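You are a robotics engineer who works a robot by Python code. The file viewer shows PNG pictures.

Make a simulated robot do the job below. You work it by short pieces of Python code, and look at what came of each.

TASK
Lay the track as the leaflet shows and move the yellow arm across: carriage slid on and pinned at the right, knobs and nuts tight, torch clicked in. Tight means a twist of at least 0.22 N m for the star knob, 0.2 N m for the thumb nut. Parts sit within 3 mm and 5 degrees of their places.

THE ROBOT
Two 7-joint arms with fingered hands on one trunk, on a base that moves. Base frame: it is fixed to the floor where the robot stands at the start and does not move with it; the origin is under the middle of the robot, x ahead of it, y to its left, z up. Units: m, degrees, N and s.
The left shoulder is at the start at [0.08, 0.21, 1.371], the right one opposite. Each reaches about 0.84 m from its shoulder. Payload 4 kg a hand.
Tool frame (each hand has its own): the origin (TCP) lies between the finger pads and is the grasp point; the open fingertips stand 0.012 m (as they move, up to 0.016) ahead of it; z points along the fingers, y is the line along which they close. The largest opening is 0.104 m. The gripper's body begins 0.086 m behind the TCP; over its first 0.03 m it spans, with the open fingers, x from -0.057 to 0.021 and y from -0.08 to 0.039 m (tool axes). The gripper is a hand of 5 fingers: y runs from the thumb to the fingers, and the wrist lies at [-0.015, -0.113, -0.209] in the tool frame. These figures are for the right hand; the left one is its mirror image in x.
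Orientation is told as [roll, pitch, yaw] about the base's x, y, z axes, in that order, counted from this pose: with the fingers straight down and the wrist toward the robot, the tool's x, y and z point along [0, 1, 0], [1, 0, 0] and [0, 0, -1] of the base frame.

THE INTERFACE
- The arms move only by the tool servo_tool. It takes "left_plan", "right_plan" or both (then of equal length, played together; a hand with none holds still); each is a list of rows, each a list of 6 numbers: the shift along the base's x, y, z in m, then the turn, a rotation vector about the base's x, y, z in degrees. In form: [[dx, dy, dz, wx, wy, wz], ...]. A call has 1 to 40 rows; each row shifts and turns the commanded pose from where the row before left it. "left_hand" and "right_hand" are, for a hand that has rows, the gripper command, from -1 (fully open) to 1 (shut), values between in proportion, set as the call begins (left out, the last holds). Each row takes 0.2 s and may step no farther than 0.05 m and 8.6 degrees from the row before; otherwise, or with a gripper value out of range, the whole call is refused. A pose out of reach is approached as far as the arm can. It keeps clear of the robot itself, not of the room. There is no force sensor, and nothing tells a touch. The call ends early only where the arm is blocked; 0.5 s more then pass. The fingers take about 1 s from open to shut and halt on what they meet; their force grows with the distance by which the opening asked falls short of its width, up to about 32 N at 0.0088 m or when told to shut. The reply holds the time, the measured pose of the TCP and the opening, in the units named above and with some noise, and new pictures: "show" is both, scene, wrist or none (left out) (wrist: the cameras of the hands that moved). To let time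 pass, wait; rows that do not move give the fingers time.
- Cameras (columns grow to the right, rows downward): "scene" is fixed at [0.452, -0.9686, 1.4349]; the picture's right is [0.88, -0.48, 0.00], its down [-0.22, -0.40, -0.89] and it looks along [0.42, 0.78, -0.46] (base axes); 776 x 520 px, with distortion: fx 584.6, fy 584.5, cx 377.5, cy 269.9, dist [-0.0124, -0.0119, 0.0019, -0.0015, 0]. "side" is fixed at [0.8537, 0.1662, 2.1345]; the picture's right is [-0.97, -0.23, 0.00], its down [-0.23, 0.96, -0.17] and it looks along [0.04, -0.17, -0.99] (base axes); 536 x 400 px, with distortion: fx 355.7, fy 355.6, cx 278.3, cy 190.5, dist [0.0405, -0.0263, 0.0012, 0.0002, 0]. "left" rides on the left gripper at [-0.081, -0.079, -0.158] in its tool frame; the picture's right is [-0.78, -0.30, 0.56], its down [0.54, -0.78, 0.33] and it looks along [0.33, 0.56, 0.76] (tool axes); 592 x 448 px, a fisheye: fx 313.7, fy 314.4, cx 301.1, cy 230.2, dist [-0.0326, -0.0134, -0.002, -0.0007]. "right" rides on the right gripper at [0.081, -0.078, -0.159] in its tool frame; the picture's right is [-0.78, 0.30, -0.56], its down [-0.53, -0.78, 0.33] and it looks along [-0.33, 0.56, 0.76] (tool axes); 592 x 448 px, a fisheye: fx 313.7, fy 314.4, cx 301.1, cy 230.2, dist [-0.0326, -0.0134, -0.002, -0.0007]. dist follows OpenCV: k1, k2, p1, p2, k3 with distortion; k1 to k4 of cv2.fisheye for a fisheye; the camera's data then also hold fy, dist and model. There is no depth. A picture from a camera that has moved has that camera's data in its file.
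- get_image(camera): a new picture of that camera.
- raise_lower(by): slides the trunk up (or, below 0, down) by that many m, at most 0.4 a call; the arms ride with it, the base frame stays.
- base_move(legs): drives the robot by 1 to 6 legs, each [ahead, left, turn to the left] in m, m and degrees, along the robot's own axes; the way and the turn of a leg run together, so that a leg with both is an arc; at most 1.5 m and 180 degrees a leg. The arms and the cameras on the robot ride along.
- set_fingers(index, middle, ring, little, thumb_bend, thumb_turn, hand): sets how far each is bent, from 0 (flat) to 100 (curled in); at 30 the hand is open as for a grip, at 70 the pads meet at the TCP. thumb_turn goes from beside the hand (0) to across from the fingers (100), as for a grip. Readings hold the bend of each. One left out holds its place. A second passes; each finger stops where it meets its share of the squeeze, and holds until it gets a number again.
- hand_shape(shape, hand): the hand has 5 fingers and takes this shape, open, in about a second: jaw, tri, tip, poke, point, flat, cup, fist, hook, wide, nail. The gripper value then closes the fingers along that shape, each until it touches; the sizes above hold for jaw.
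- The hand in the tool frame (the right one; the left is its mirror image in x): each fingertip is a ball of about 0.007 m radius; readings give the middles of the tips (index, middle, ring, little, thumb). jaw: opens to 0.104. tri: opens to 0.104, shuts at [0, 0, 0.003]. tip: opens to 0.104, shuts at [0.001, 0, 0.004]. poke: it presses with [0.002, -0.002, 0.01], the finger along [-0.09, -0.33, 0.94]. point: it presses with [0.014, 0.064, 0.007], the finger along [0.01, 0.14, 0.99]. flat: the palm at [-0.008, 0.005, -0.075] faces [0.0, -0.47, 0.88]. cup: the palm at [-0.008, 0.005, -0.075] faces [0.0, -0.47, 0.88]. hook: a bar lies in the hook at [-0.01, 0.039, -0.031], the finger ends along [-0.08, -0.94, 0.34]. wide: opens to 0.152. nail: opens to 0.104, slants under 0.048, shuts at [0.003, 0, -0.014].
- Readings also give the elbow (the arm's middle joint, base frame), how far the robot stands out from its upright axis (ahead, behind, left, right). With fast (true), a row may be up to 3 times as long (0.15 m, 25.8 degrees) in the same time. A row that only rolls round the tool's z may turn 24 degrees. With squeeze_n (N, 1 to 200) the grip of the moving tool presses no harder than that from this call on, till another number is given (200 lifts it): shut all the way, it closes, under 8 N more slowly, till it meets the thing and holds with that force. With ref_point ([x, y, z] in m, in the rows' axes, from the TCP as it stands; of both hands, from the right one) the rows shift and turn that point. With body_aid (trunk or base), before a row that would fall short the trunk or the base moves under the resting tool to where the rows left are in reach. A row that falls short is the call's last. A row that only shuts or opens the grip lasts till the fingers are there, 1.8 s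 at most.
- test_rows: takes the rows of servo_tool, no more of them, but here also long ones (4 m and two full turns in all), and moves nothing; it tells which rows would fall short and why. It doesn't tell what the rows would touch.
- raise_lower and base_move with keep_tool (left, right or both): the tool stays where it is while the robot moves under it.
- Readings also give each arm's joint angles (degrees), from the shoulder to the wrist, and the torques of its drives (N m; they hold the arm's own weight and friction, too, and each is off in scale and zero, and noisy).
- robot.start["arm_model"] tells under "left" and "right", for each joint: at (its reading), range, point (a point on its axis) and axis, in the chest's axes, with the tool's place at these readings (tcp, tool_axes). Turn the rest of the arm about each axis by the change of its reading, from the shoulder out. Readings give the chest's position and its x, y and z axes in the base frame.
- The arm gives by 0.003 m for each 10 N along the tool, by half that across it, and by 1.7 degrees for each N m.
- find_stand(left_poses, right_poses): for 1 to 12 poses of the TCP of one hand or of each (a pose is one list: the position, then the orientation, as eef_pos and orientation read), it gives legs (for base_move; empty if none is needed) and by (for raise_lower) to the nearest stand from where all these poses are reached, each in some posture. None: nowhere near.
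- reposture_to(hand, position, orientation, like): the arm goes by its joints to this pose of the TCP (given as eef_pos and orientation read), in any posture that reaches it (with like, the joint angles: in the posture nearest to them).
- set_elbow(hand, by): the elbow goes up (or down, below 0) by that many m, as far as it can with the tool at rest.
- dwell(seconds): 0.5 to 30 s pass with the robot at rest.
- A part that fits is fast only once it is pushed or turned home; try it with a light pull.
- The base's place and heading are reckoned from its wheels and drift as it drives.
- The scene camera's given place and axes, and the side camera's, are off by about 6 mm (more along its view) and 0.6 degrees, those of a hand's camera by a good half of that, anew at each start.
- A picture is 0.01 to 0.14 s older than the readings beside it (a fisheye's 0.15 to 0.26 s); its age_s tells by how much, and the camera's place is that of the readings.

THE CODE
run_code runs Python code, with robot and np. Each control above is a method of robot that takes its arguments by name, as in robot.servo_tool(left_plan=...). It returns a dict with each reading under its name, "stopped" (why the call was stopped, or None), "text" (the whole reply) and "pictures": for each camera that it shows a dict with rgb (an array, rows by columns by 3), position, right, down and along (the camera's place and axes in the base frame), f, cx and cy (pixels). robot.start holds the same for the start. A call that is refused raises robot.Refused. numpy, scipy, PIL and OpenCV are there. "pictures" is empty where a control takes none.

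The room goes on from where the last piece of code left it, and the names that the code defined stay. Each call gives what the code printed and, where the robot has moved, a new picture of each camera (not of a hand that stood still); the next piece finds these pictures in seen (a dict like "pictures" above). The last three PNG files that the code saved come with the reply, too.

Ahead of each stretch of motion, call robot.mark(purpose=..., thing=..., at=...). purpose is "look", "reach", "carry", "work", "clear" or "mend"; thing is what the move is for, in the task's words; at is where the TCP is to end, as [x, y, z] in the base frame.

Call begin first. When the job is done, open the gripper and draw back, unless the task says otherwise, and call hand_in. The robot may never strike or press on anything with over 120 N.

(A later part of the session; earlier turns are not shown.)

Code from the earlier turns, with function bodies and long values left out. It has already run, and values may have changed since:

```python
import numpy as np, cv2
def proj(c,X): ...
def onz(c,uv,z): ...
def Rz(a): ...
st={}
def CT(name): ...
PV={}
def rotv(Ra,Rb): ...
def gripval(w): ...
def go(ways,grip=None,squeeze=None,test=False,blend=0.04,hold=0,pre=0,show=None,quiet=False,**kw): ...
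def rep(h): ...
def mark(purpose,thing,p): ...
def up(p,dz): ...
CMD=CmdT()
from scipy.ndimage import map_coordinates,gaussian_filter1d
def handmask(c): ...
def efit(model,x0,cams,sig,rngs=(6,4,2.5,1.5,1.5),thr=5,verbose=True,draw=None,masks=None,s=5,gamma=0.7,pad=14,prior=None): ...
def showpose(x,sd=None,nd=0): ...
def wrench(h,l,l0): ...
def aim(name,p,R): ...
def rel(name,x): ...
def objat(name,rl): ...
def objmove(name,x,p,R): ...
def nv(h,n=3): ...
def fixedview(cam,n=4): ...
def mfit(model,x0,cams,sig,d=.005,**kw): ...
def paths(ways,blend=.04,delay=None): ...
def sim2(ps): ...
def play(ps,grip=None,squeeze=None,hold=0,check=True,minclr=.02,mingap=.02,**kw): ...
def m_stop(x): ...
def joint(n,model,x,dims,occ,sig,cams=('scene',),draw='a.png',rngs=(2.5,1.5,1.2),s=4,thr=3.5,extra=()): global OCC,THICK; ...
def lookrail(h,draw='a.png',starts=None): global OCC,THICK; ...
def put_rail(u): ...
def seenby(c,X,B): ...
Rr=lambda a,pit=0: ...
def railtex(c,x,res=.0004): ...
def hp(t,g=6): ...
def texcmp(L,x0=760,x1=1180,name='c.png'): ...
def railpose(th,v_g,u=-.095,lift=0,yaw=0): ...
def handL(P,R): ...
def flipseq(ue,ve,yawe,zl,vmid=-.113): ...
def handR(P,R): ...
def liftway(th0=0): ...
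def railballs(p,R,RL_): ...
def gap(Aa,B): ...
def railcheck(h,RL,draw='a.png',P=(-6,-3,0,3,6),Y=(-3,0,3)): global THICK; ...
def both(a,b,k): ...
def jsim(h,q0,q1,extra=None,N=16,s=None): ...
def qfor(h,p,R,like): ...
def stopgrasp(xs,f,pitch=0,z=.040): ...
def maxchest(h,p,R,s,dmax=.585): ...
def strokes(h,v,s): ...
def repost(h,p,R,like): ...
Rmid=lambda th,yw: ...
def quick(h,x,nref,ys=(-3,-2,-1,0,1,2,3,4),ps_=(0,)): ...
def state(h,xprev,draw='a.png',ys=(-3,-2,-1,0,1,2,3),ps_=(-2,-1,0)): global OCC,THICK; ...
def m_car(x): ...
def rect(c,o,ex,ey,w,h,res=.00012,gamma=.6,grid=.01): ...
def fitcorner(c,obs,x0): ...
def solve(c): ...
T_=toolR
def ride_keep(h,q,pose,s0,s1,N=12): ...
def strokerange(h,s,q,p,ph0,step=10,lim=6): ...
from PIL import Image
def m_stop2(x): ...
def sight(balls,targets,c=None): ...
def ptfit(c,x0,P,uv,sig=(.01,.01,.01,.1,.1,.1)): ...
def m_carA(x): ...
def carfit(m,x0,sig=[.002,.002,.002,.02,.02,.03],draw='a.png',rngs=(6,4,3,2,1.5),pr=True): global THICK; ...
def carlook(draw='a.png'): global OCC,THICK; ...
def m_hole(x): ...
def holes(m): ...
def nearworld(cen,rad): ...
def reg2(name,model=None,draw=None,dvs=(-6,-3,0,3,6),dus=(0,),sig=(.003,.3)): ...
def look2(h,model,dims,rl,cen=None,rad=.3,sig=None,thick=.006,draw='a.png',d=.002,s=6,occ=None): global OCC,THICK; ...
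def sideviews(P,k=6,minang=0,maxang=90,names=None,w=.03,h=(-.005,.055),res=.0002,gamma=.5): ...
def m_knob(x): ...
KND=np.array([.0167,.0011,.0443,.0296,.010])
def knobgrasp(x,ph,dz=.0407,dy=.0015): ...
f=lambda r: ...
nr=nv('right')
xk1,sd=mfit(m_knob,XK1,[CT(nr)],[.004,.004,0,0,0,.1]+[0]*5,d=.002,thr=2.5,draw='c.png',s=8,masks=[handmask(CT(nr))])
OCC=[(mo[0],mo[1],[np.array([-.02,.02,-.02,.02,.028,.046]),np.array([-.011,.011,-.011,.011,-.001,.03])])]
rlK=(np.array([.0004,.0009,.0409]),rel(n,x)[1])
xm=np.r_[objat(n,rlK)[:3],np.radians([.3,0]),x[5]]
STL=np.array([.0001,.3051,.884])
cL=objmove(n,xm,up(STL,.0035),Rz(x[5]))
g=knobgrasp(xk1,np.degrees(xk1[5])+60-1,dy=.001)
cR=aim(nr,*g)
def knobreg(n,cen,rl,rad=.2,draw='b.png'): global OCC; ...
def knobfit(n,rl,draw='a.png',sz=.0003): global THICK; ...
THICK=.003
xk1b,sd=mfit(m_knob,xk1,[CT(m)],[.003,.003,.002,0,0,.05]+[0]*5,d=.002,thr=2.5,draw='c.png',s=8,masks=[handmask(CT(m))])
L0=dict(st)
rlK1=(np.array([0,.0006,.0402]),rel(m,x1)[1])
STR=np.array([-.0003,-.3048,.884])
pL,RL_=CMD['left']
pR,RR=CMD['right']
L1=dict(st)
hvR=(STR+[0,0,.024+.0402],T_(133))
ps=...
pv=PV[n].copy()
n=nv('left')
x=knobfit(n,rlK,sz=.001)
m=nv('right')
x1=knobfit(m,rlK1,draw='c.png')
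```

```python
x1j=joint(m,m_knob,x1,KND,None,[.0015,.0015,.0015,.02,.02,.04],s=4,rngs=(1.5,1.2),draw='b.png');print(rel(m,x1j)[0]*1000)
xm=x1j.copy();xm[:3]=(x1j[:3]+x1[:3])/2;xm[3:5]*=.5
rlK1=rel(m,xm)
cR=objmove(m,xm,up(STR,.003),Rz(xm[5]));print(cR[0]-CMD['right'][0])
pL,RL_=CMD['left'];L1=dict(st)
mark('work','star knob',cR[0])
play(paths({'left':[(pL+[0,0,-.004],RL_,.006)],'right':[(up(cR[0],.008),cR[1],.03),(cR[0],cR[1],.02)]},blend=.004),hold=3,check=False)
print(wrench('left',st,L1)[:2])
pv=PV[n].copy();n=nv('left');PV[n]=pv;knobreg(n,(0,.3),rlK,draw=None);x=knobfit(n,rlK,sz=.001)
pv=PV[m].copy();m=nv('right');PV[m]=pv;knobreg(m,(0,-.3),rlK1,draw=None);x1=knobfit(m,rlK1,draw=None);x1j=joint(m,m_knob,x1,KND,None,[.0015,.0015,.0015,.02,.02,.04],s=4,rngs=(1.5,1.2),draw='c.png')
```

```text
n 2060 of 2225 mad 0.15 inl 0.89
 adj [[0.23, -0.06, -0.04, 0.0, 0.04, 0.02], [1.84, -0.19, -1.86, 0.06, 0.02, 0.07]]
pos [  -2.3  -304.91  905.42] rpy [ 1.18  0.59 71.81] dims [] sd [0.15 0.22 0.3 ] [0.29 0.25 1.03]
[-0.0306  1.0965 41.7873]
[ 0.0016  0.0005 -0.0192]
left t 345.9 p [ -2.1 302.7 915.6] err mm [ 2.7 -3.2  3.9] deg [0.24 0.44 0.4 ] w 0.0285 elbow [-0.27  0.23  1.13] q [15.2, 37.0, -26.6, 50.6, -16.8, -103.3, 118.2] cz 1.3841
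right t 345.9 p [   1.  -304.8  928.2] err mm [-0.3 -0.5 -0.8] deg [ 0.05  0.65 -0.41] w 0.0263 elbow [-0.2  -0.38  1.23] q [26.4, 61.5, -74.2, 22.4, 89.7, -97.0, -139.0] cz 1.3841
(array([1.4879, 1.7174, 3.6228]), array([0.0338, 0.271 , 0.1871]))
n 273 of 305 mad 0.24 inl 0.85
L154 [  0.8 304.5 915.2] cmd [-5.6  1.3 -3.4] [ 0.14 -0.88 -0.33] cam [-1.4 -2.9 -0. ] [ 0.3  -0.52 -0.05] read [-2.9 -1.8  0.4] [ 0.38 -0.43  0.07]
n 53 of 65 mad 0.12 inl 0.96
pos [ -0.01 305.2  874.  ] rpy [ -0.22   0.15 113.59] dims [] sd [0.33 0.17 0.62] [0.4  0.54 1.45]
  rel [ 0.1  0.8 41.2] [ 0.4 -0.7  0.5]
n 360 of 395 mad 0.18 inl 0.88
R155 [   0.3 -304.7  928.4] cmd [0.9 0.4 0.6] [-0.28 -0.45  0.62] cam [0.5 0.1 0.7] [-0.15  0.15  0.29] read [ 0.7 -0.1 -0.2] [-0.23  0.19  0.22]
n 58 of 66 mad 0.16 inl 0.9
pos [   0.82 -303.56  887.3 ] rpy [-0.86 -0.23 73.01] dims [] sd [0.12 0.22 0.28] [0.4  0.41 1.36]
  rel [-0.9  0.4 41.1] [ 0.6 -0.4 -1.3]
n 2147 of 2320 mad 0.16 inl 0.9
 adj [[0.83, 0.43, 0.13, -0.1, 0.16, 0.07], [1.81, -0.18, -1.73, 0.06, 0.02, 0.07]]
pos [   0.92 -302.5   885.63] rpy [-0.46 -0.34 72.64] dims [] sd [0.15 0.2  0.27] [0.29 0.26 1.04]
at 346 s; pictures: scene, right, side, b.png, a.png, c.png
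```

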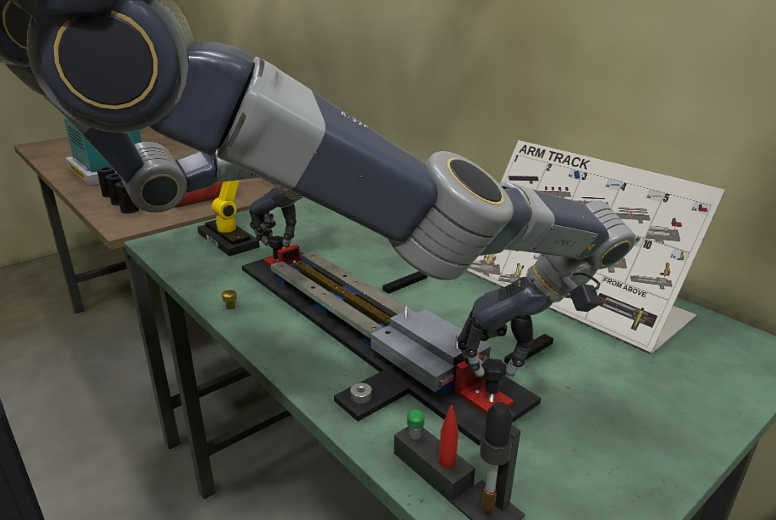

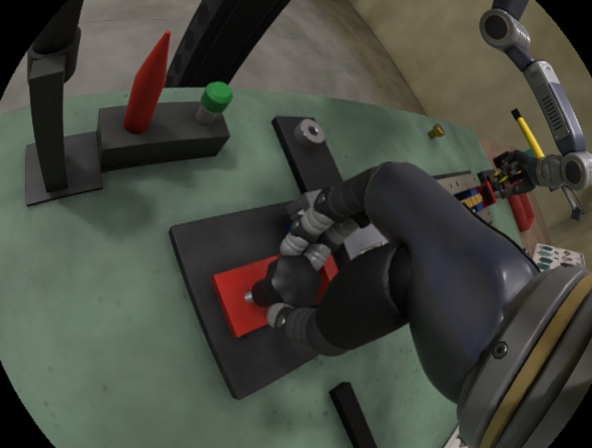

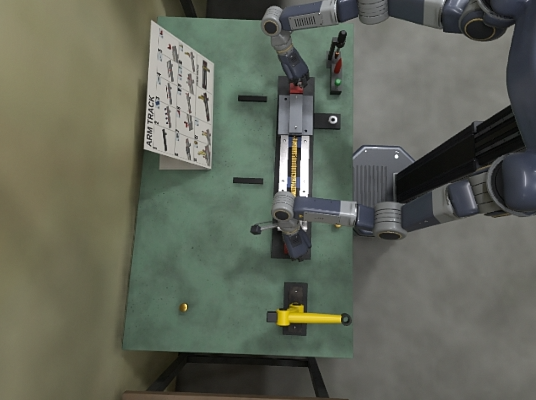

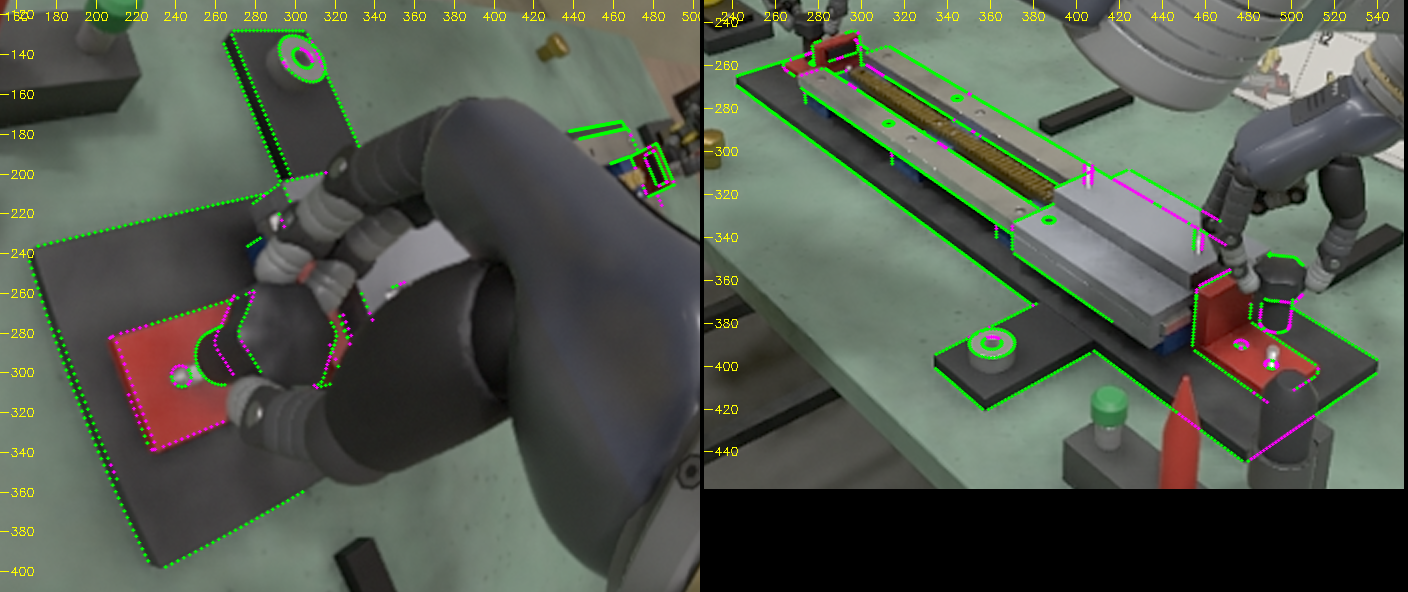

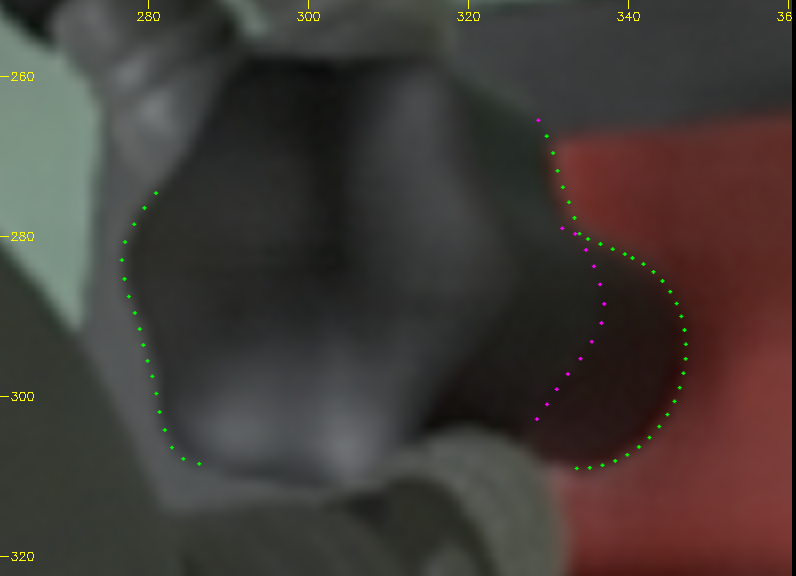

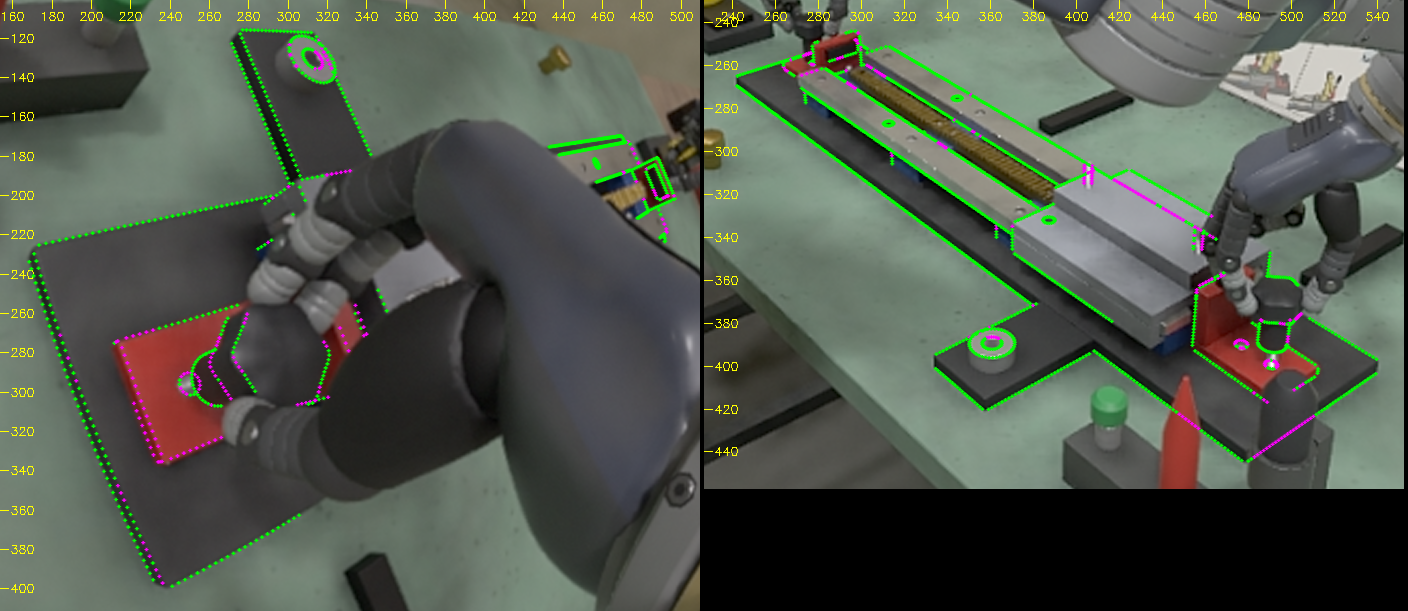

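```python
def turnps(h,deg,dz=0,rl=None,step=8.4,dxy=(0,0),ease=True):
    p,R=CMD[h];c=p+R@(np.r_[rl[0][:2],0] if rl is not None else np.zeros(3));n=int(np.ceil(abs(deg)/step))+(1 if ease else 0)
    w=np.ones(n)
    if ease and n>2: w[0]=w[-1]=.5
    t=np.r_[0,np.cumsum(w)/w.sum()];o=[]
    for s in t:
        Q=Rz(np.radians(deg*s));o.append((c+Q@(p-c)+np.r_[dxy,dz]*s,Q@R))
    return o
def pad(ps):
    n=max(len(p) for p in ps.values());return {h:p+[p[-1]]*(n-len(p)) for h,p in ps.items()}
pR,RR=CMD['right'];L1=dict(st);rlK=(np.array([.0002,.0008,.0411]),rel(n,x)[1]);rlK1=(np.array([-.0008,.0006,.0417]),rel(m,x1)[1])
ps=pad({'left':turnps('left',-60,-.0003,rlK),'right':paths({'right':[(pR+[-.0010,-.0015,-.0005],RR,.008),(pR+[-.0010,-.0015,-.0062],RR,.008)]},blend=.0005)['right']})
mark('work','star knob',CMD['left'][0])
play(ps,hold=3)
print(wrench('right',st,L1)[:2])
pv=PV[n].copy();n=nv('left');PV[n]=pv;knobreg(n,(0,.3),rlK);x=knobfit(n,rlK,sz=.001)
pv=PV[m].copy();m=nv('right');PV[m]=pv;knobreg(m,(0,-.3),rlK1,draw=None);x1=knobfit(m,rlK1,draw=None);x1j=joint(m,m_knob,x1,KND,None,[.0015,.0015,.0015,.02,.02,.04],s=4,rngs=(1.5,1.2),draw='c.png')
```

```text
sim: min clr 0.118 at row 8 elbow [-0.38  0.22  1.09] | min margin 14 at 0 [  17.   35.  -28.   53.  -18. -101.  115.] | max err 0.0001 | end [ 39.  15. -39.  80. -22. -71.  60.] [-0.38  0.22  1.09]
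 sim: min clr 0.119 at row 4 elbow [-0.2  -0.38  1.23] | min margin 18 at 0 [  27.   61.  -74.   23.   89.  -97. -139.] | max err 0.0 | end [  26.   61.  -74.   21.   89.  -96. -140.] [-0.2  -0.38  1.23]
 rows 9 arm gap 0.27 at 0 (np.int64(0), np.int64(0)) end 0.27
left t 348.4 p [ -2.2 302.4 915.7] err mm [ 3.3 -3.3  4.3] deg [ 0.3  -0.45  0.4 ] w 0.0275 elbow [-0.38  0.22  1.09] q [38.9, 15.7, -40.1, 80.6, -21.8, -72.0, 60.7] cz 1.3839
right t 348.4 p [  -0.9 -306.3  921.7] err mm [-1.2 -0.5 -1.1] deg [-0.03  0.58 -0.41] w 0.0264 elbow [-0.2  -0.38  1.23] q [26.0, 61.1, -74.1, 21.3, 89.4, -96.6, -139.9] cz 1.3839
(array([-9.5011,  1.293 ,  4.989 ]), array([-0.7816, -2.4528, -0.592 ]))
n 388 of 449 mad 0.17 inl 0.91
L156 [ -0.2 303.8 915.8] cmd [-5.4  1.9 -4.3] [ 0.03  0.34 -0.2 ] cam [-1.4 -2.  -0.2] [ 0.4  -0.1   0.19] read [-2.1 -1.4 -0.1] [ 0.34 -0.12  0.2 ]
n 65 of 69 mad 0.14 inl 0.92
pos [  0.13 304.84 874.27] rpy [-1.04  0.77 53.95] dims [] sd [0.13 0.34 0.61] [0.37 0.4  1.23]
  rel [ 0.8  0.9 41.5] [ 0.6  0.3 -0.5]
n 348 of 382 mad 0.19 inl 0.86
R157 [  -0.9 -306.6  922.4] cmd [1.2 0.7 0.5] [-0.23 -0.56  0.61] cam [-0.2  0.  -0.3] [-0.14  0.12  0.31] read [ 0.   0.3 -0.7] [-0.25  0.02  0.2 ]
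n 57 of 67 mad 0.22 inl 0.89
pos [  -0.52 -305.43  880.59] rpy [-0.7   0.29 73.01] dims [] sd [0.13 0.22 0.28] [0.45 0.43 1.36]
  rel [-0.9  0.5 41.8] [ 0.1  0.6 -0.1]
n 2140 of 2309 mad 0.16 inl 0.91
 adj [[0.31, 0.27, 0.05, -0.05, 0.06, 0.03], [1.94, -0.44, -1.55, 0.06, 0.03, 0.08]]
pos [  -0.54 -304.47  879.33] rpy [-0.16 -0.02 73.14] dims [] sd [0.15 0.2  0.26] [0.28 0.25 0.99]
at 348 s; pictures: scene, right, left, side, b.png, a.png, c.png
```

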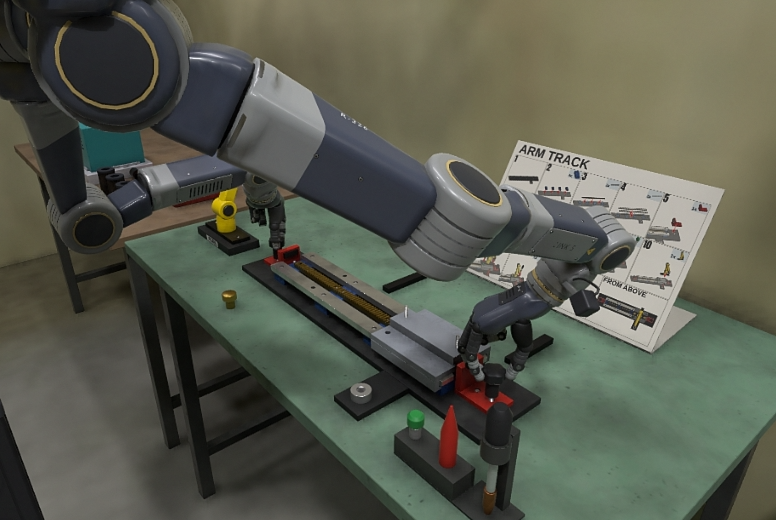

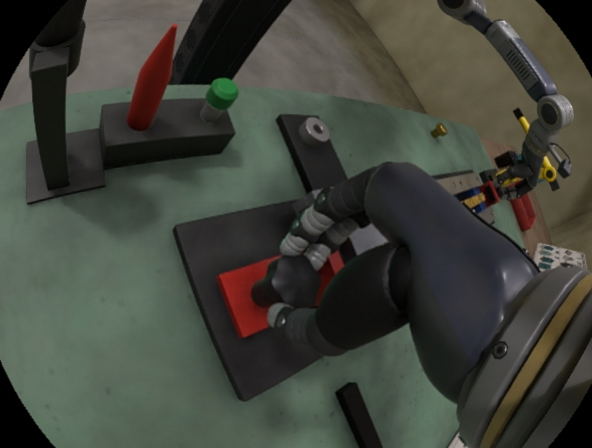

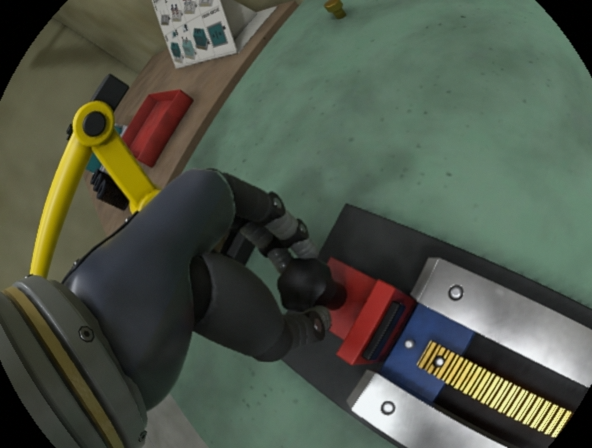

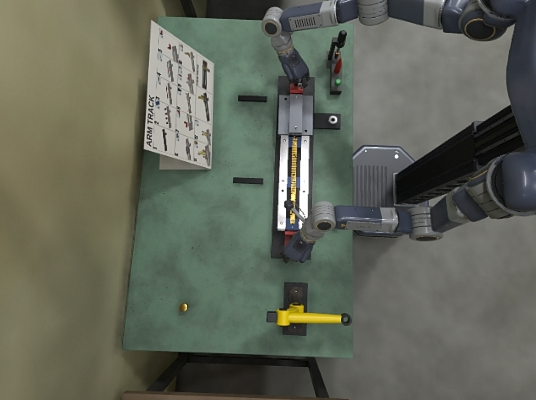

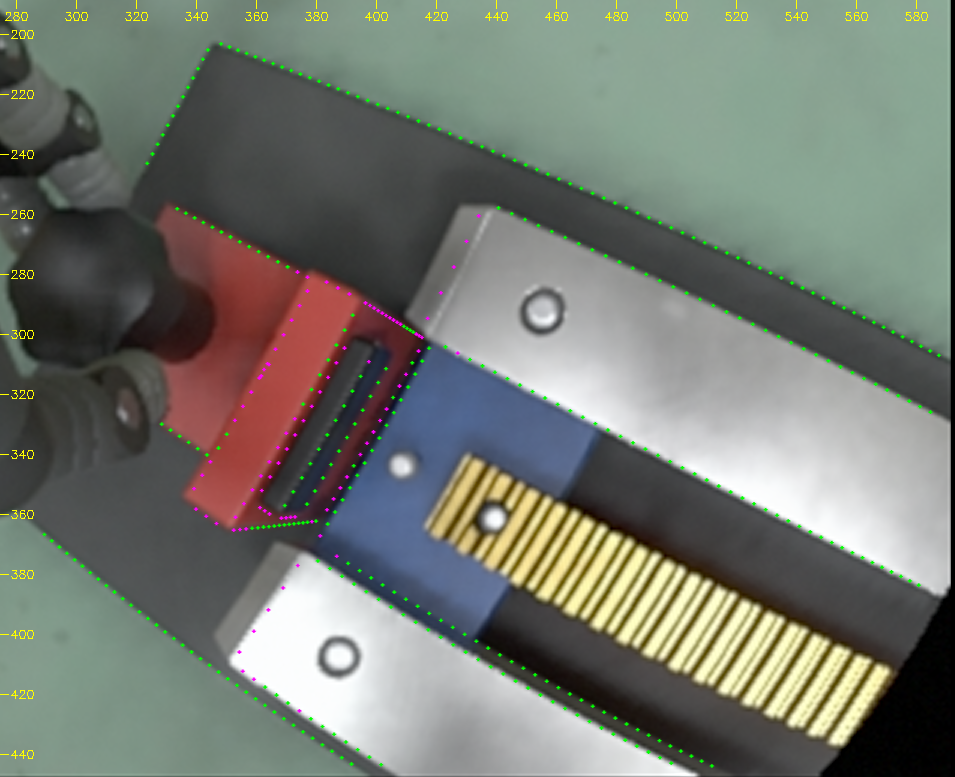

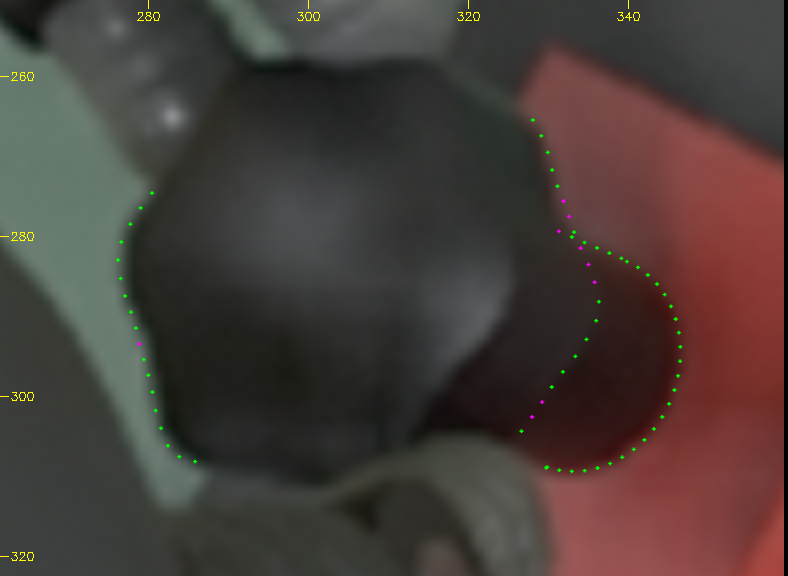

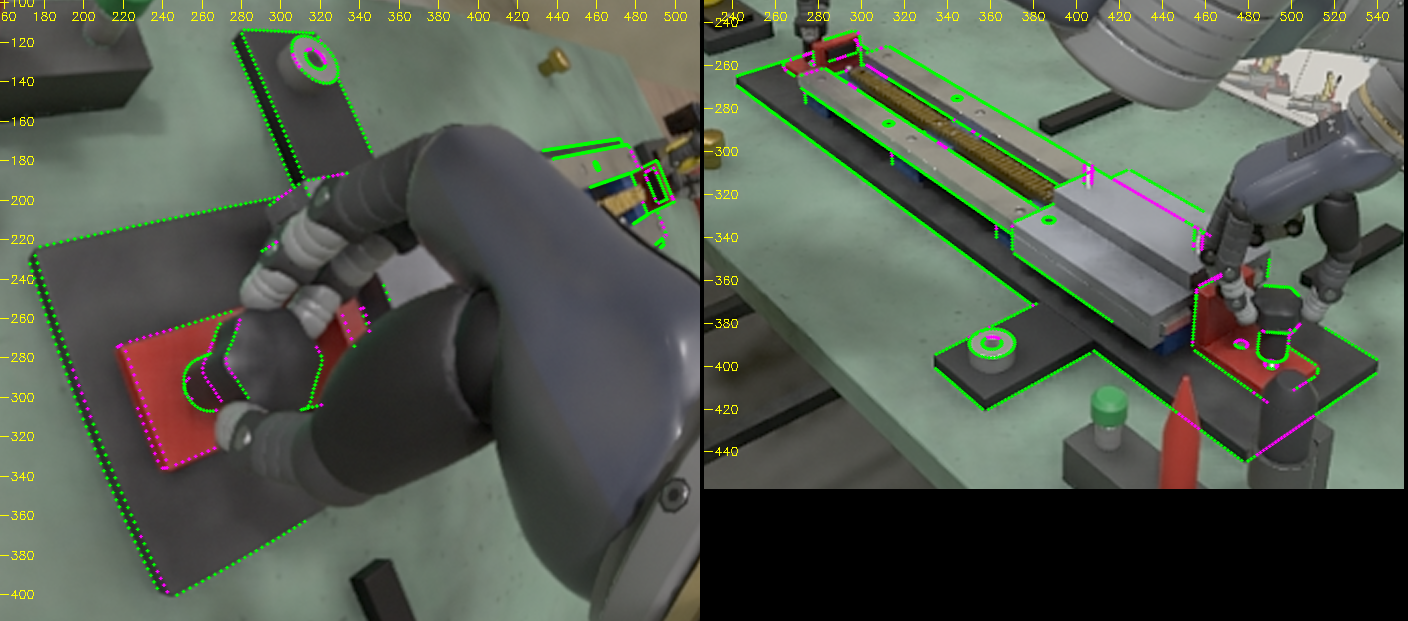

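```python
pR,RR=CMD['right'];L1=dict(st)
ps=pad({'left':turnps('left',-160,-.0008,rlK),'right':paths({'right':[(pR+[0,0,-.0075],RR,.006)]})['right']})
play(ps,hold=3)
pv=PV[n].copy();n=nv('left');PV[n]=np.r_[pv[:3],0,0,0];knobreg(n,(0,.3),rlK);x=knobfit(n,rlK,sz=.001)
pv=PV[m].copy();m=nv('right');PV[m]=pv;knobreg(m,(0,-.3),rlK1,draw=None);x1=knobfit(m,rlK1,draw=None);x1j=joint(m,m_knob,x1,KND,None,[.0015,.0015,.0015,.02,.02,.04],s=4,rngs=(1.5,1.2),draw=None)
def gapview(P,name='c.png',w=.03,h=(-.012,.06),cam=None):
    cs=cam or fixedview('scene',8);r=P-cs['position'];e=np.cross(r,[0,0,1.]);e/=np.linalg.norm(e);return rect(cs,P,e,np.array([0,0,1.]),(-w,w),h,res=.00012,gamma=.55)
Image.fromarray(np.hstack([gapview(np.array([0,.305,.8696])),gapview(np.array([0,-.305,.8696]))])).save('c.png')
```

```text
sim: min clr 0.045 at row 17 elbow [-0.28  0.33  1.17] | min margin 17 at 20 [  35.   57.  -48.   19.   71.  -93. -129.] | max err 0.0001 | end [  35.   57.  -48.   19.   71.  -93. -129.] [-0.23  0.33  1.21]
 sim: min clr 0.116 at row 6 elbow [-0.19 -0.37  1.23] | min margin 17 at 6 [  25.   61.  -74.   19.   89.  -96. -142.] | max err 0.0 | end [  25.   61.  -74.   19.   89.  -96. -142.] [-0.19 -0.37  1.23]
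 rows 21 arm gap 0.27 at 20 (np.int64(0), np.int64(0)) end 0.27
left t 353.3 p [ -2.7 304.8 915.8] err mm [ 2.5 -2.5  5.2] deg [-0.46  0.22  0.3 ] w 0.0274 elbow [-0.23  0.33  1.21] q [35.2, 56.8, -47.8, 19.7, 71.0, -93.9, -128.7] cz 1.3843
right t 353.3 p [  -0.4 -308.   916.4] err mm [-0.6 -2.2  1.1] deg [ 0.05  0.65 -0.51] w 0.027 elbow [-0.2  -0.37  1.23] q [24.4, 61.1, -73.7, 18.1, 89.5, -96.1, -141.6] cz 1.3843
n 300 of 327 mad 0.14 inl 0.97
L158 [ -1.4 306.4 915.1] cmd [-3.9  0.9 -4.5] [0.12 0.31 0.02] cam [ 0.2 -3.1 -0.4] [-0.27  0.32  0.29] read [-1.3 -1.6  0.7] [-0.34  0.54  0.32]
n 58 of 72 mad 0.18 inl 0.86
pos [ -0.47 305.32 874.22] rpy [  -0.71    0.95 -106.5 ] dims [] sd [0.2  0.33 0.64] [0.41 0.55 1.62]
  rel [ 1.1  0.8 40.9] [ 0.6  0.1 -0.3]
n 341 of 380 mad 0.19 inl 0.89
R159 [  -0.  -306.5  916.3] cmd [ 0.3  0.7 -1. ] [-0.14 -0.76  0.59] cam [-0.9 -0.7 -0. ] [-0.09 -0.09  0.27] read [-0.4 -1.5  0.1] [-0.09 -0.12  0.09]
n 58 of 69 mad 0.19 inl 0.84
pos [  -0.11 -305.55  874.63] rpy [-0.31  1.05 73.41] dims [] sd [0.14 0.22 0.28] [0.6  0.47 1.38]
  rel [-0.5  0.6 41.7] [ 0.3  1.2 -0.4]
n 2162 of 2332 mad 0.16 inl 0.91
 adj [[-0.01, 0.16, 0.06, -0.02, -0.0, 0.01], [2.13, -0.45, -1.42, 0.06, 0.05, 0.07]]
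pos [  -0.26 -305.11  874.47] rpy [-0.08  0.62 73.15] dims [] sd [0.14 0.2  0.27] [0.41 0.33 1.11]
at 353 s; pictures: scene, right, left, side, b.png, a.png, c.png
```

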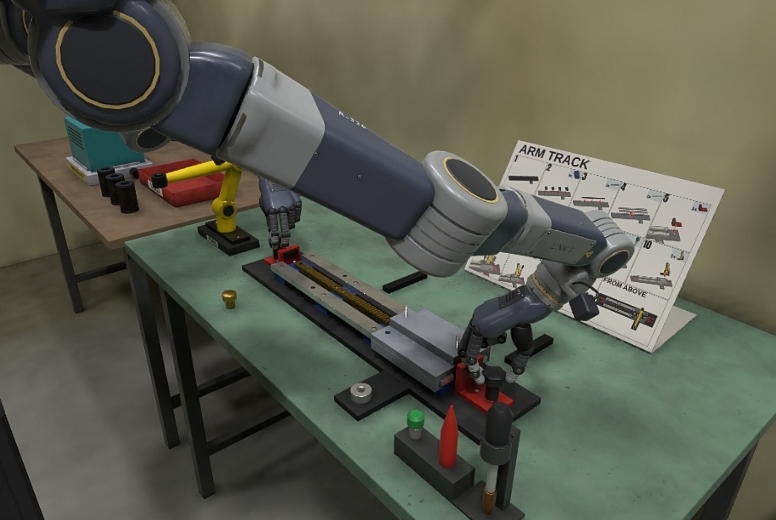

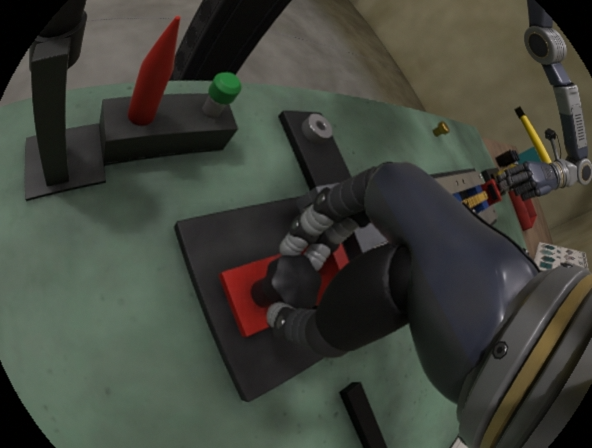

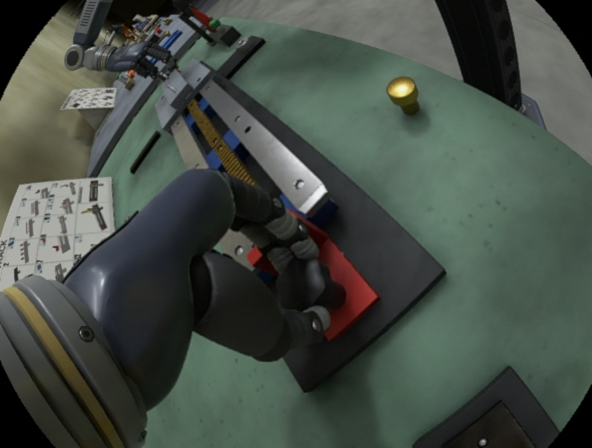

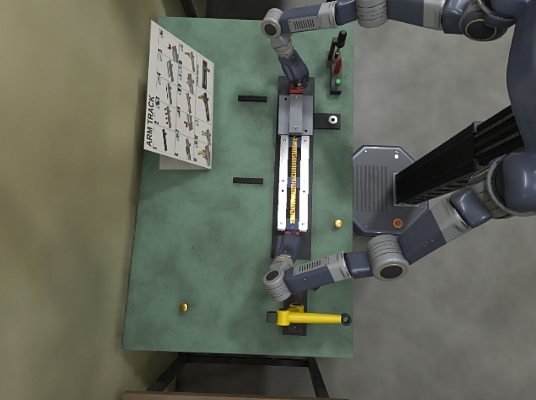

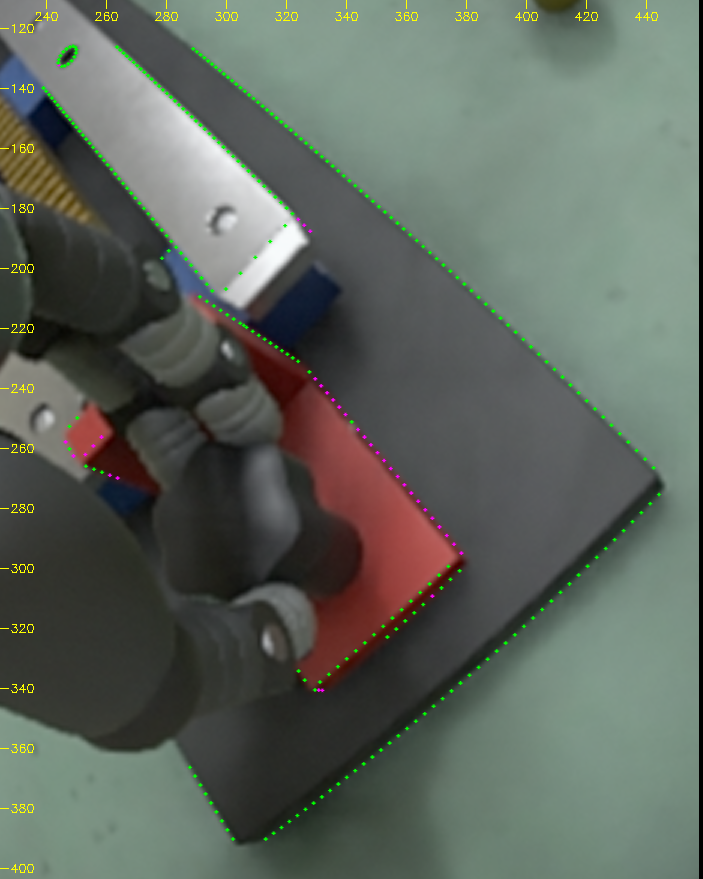

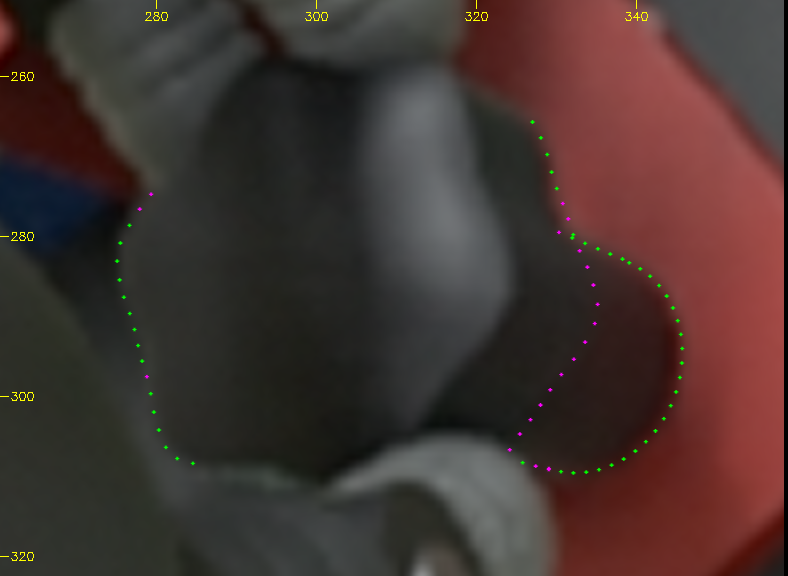

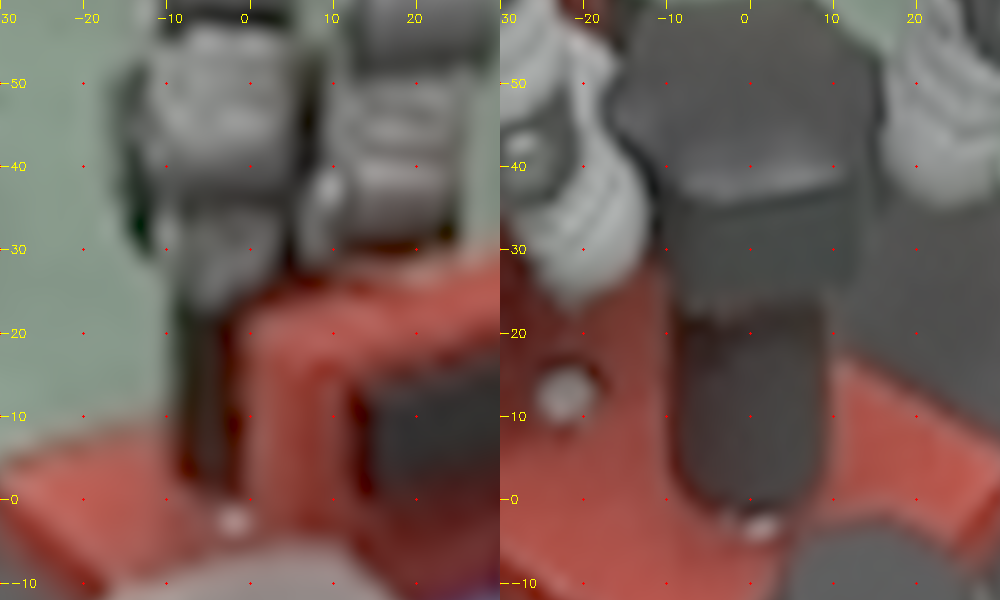

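```python
S_before=fixedview('scene',12)
def seg(h,dz,n):
    p,R=CMD[h];return [(up(p,dz*k/n),R) for k in range(n+1)]
def chain(h,*fs):
    keep=CMD.b[h];o=[CMD[h]]
    for f_ in fs:
        CMD[h]=o[-1];o+=f_()[1:]
    CMD.b[h]=keep;return o
ps=pad({'left':chain('left',lambda:seg('left',.0035,3),lambda:turnps('left',240,0,rlK)),'right':chain('right',lambda:seg('right',-.001,3),lambda:turnps('right',-236,-.0008,rlK1))})
sim2(ps)
```

```text
sim: min clr 0.047 at row 5 elbow [-0.28  0.33  1.18] | min margin 9 at 32 [  12.   45.  -20.   36.  -12. -106.  134.] | max err 0.0001 | end [  12.   45.  -20.   36.  -12. -106.  134.] [-0.23  0.22  1.16]
 sim: min clr 0.057 at row 13 elbow [-0.37 -0.42  1.14] | min margin 10 at 32 [  14.   37.  -43.   55.   -7. -105.  120.] | max err 0.0001 | end [  14.   37.  -43.   55.   -7. -105.  120.] [-0.27 -0.3   1.14]
 rows 33 arm gap 0.27 at 32 (np.int64(0), np.int64(0)) end 0.27
at 353 s; pictures: none, as the robot has not moved
```

```python
mark('work','star knobs',CMD['right'][0])
play(ps,grip={'left':gripval(.043)},hold=3,check=False)
S_after=fixedview('scene',12)
pv=PV[n].copy();n=nv('left');PV[n]=np.r_[pv[:3],0,0,0];rl_=(rlK[0],rlK[1]);knobreg(n,(0,.3),rl_,draw=None);x=knobfit(n,rl_,sz=.002)
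pv=PV[m].copy();m=nv('right');PV[m]=np.r_[pv[:3],0,0,0];knobreg(m,(0,-.3),rlK1,draw=None);x1=knobfit(m,rlK1,draw='b.png',sz=.001)
P=np.array([0,-.305,.8696]);Image.fromarray(np.hstack([gapview(P,cam=S_before),gapview(P,cam=S_after)])).save('c.png')
```

```text
left t 360.6 p [ -1.5 303.8 917. ] err mm [ 3.1 -2.3  2.9] deg [0.43 0.29 0.3 ] w 0.042 elbow [-0.23  0.22  1.16] q [11.0, 44.7, -18.9, 37.1, -13.3, -107.0, 134.0] cz 1.3835
right t 360.6 p [   2.1 -305.9  915.7] err mm [ 0.8 -1.5  2.2] deg [-0.64 -0.21  0.2 ] w 0.0272 elbow [-0.27 -0.31  1.13] q [15.2, 36.1, -44.0, 56.9, -7.3, -105.4, 120.6] cz 1.3835
n 287 of 303 mad 0.19 inl 0.86
L160 [  1.4 304.1 917.3] cmd [-5.9  2.  -3.2] [-0.39 -0.73 -0.19] cam [-2.5 -1.   1.2] [ 0.02 -0.33  0.15] read [-2.8 -0.3 -0.3] [ 0.03 -0.44  0.11]
n 84 of 97 mad 0.26 inl 0.83
pos [  0.52 304.95 874.14] rpy [ -0.8    0.36 132.15] dims [] sd [0.34 0.13 0.61] [0.35 0.35 0.96]
  rel [ 0.   0.6 43.2] [0.8 0.  1.3]
n 348 of 402 mad 0.26 inl 0.77
R161 [   1.4 -302.6  915.3] cmd [-0.1 -1.9 -1.8] [ 1.    0.3  -0.06] cam [ 0.2 -3.3  0.6] [0.18 0.12 0.06] read [ 0.7 -3.4  0.4] [0.36 0.1  0.13]
n 54 of 66 mad 0.21 inl 0.91
pos [   0.74 -304.41  874.07] rpy [  -0.08    1.04 -161.47] dims [] sd [0.3  0.24 0.64] [0.47 0.5  1.42]
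  rel [-0.2  1.6 41.3] [ 0.3  1.3 -0.9]
at 361 s; pictures: scene, right, left, side, a.png, b.png, c.png
```

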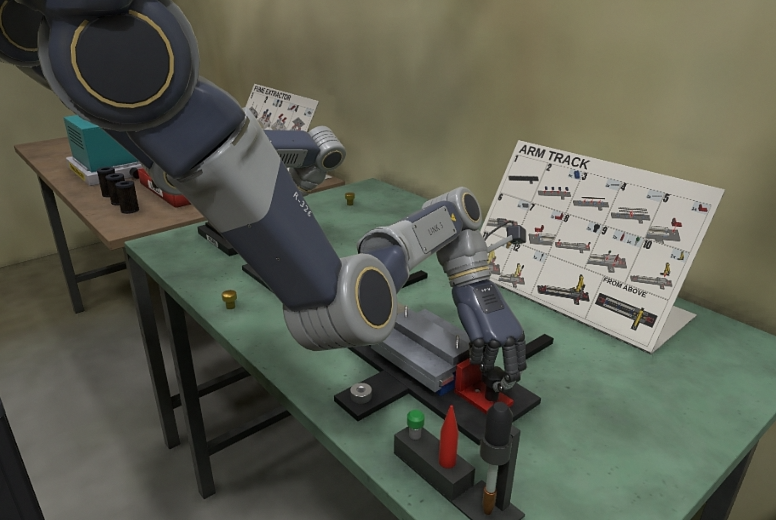

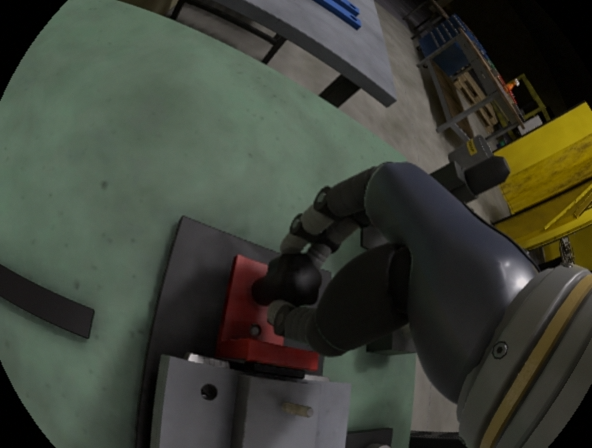

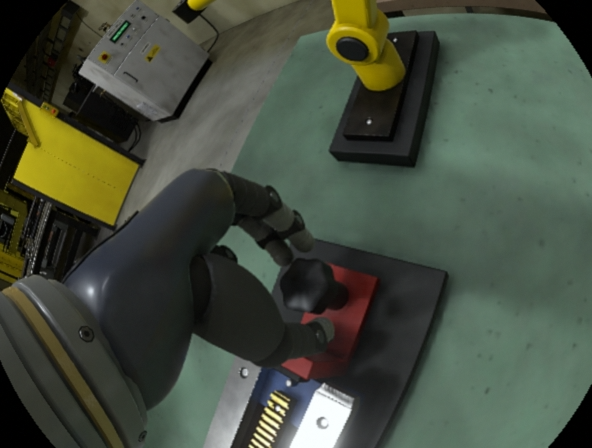

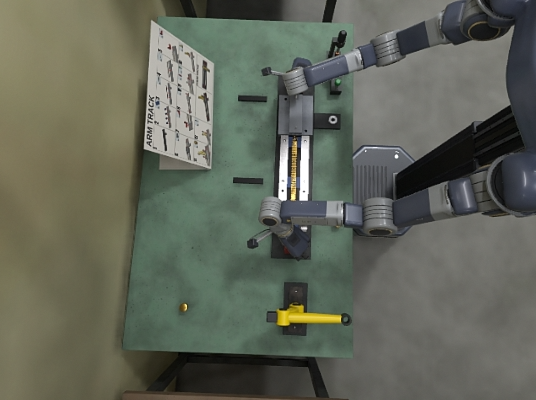

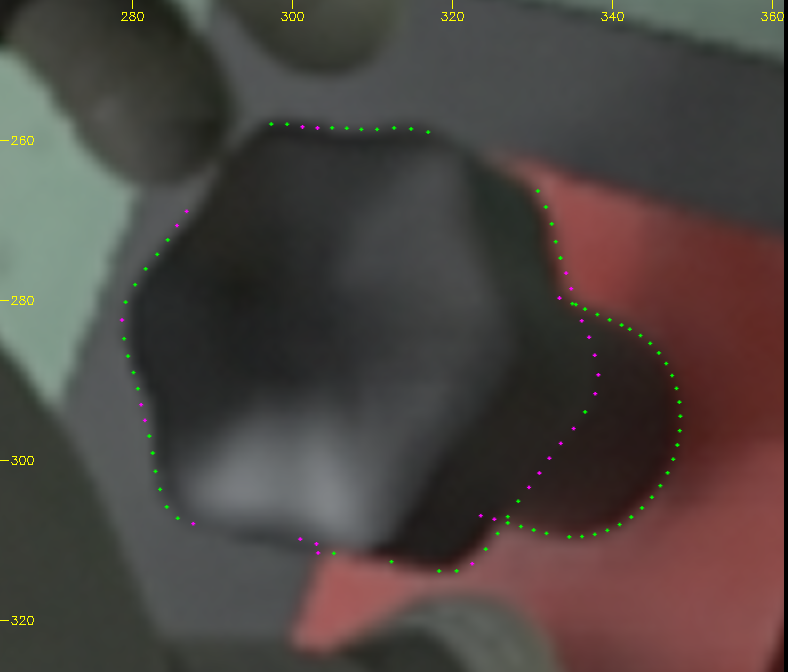

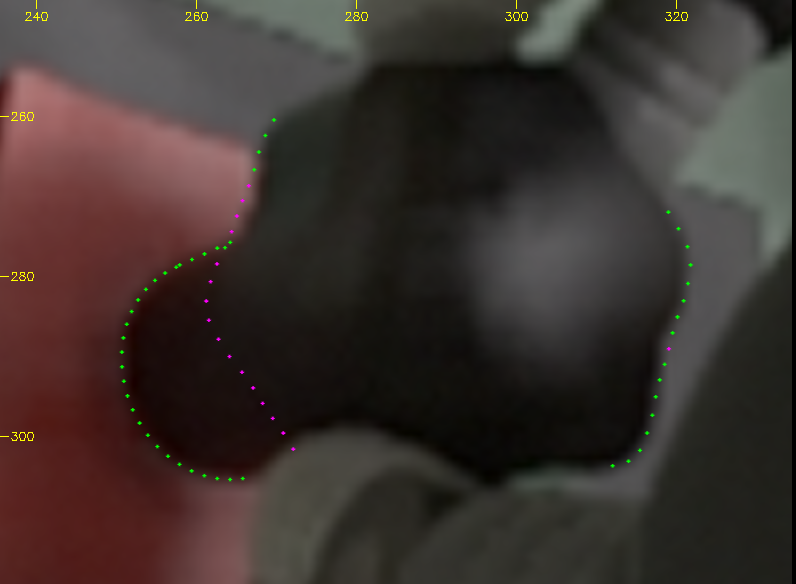

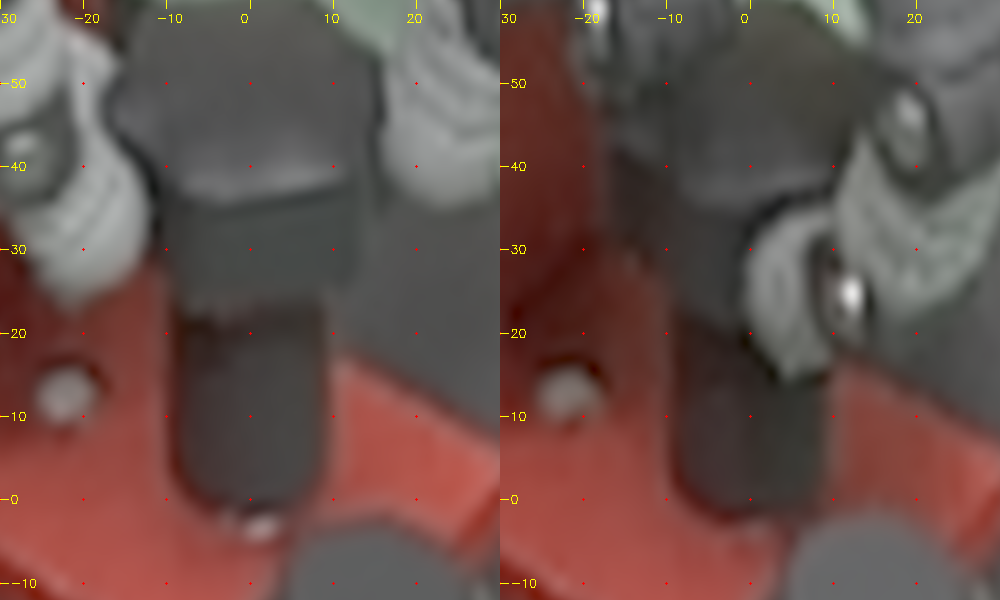

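```python
def stemedge(cs,P=np.array([0,-.305,.8696]),xs=np.arange(-7,-1.9,.5)):
    r=P-cs['position'];e=np.cross(r,[0,0,1.]);e/=np.linalg.norm(e);zs=np.arange(-14,10,.05);out=[]
    im=np.asarray(cs['rgb'],float);Y=im@[.299,.587,.114]
    for x_ in xs:
        uv=proj(cs,P+x_/1000*e+zs[:,None]/1000*np.array([0,0,1.]));y=map_coordinates(Y,[uv[:,1],uv[:,0]],order=3)
        lo=y[zs>6].mean();hi=y[zs<-10].mean();k=np.where(y<(lo+hi)/2)[0][0];el=np.arctan2(-r[2],np.linalg.norm(r[:2]))
        out.append(zs[k]+np.sqrt(100-x_**2)*np.tan(el))
    return np.round(np.mean(out),2),np.round(np.std(out),2)
print(stemedge(S_before),stemedge(S_after))
```

```text
(np.float64(4.62), np.float64(0.57)) (np.float64(3.86), np.float64(0.17))
at 361 s; pictures: none, as the robot has not moved
```

```python
ENDLOG={'left':[],'right':[]};RLK={'left':(np.array([.0003,.0008,.0412]),rlK[1]),'right':(np.array([-.0003,.0007,.0415]),rlK1[1])};CEN={'left':(0,.3),'right':(0,-.3)};LASTV={'left':n,'right':m}
def kcheck(h,draw=None,sz=.001,rl=None):
    k=nv(h);PV[k]=np.r_[PV[LASTV[h]][:3],0,0,0];LASTV[h]=k;rl=rl or RLK[h];knobreg(k,CEN[h],rl,draw=None);return knobfit(k,rl,draw=draw,sz=sz)
def stroke(hc,deg=240,back=240,dzc=0,dzo=0,sq=14,other=True):
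    ho='left' if hc=='right' else 'right'
    ps={hc:chain(hc,lambda:seg(hc,dzc,4),lambda:turnps(hc,-deg,-.00125*deg/360,RLK[hc]))};g={hc:1}
    if other: ps[ho]=chain(ho,lambda:seg(ho,dzo,3),lambda:turnps(ho,back,0,RLK[ho]));g[ho]=gripval(.043)
    play(pad(ps),grip=g,squeeze=sq,hold=2,check=False);ENDLOG[hc].append(dict(st))
    if len(ENDLOG[hc])>1: print('  wrench vs first stroke',[w.round(2) for w in wrench(hc,st,ENDLOG[hc][0])[:2]])
    print('  tips',np.round(np.array(st[hc+'_fingertips'])[[0,1,4]]*1000,1).tolist())
mark('work','star knobs',CMD['left'][0])
stroke('left',240,240,dzc=-.002,dzo=.0024);x=kcheck('left','a.png');x1=kcheck('right','b.png',sz=.002);print(stemedge(fixedview('scene',8)))
```

```text
left t 368.8 p [ -2.2 303.8 915. ] err mm [ 3.2 -3.5  3.7] deg [-0.24  0.27  0.2 ] w 0.0294 elbow [-0.24  0.33  1.21] q [35.5, 56.9, -49.4, 20.1, 72.1, -93.9, -128.3] cz 1.3832
right t 368.8 p [  -0.5 -307.   915.5] err mm [-1.7 -1.2 -0.4] deg [ 0.08  0.58 -0.31] w 0.0424 elbow [-0.19 -0.37  1.24] q [22.6, 61.9, -76.5, 15.9, 91.2, -96.8, -145.7] cz 1.3832
  tips [[-8.9, 20.5, 4.3], [9.0, 22.1, 4.4], [-0.4, -21.8, 2.9]]
n 300 of 329 mad 0.12 inl 0.97
L162 [ -0.9 306.3 915. ] cmd [-4.5  1.  -3.7] [ 0.1   0.53 -0.07] cam [-1.3 -3.  -0.2] [-0.21  0.77  0.05] read [-1.3 -2.5 -0. ] [-0.15  0.8   0.13]
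n 56 of 65 mad 0.1 inl 0.91
pos [ -0.53 305.48 873.78] rpy [  -0.79    0.96 -108.  ] dims [] sd [0.2  0.31 0.6 ] [0.4  0.51 1.71]
  rel [ 0.4  0.7 41.3] [ 0.5 -0.2  1.3]
n 328 of 362 mad 0.2 inl 0.92
R163 [   0.3 -306.5  915.3] cmd [0.9 0.7 0.6] [-0.34 -0.64  0.45] cam [-0.3  0.5  0.1] [-0.14  0.05  0.16] read [-0.8 -0.5  0.2] [-0.27 -0.06  0.14]
n 85 of 96 mad 0.18 inl 0.85
pos [  -0.18 -305.28  873.62] rpy [ 0.19  0.92 80.19] dims [] sd [0.14 0.32 0.56] [0.28 0.41 0.96]
  rel [-0.3  0.9 41.7] [-0.1  1.7 -3.1]
(np.float64(3.69), np.float64(0.17))
at 369 s; pictures: scene, right, left, side, a.png, b.png
```

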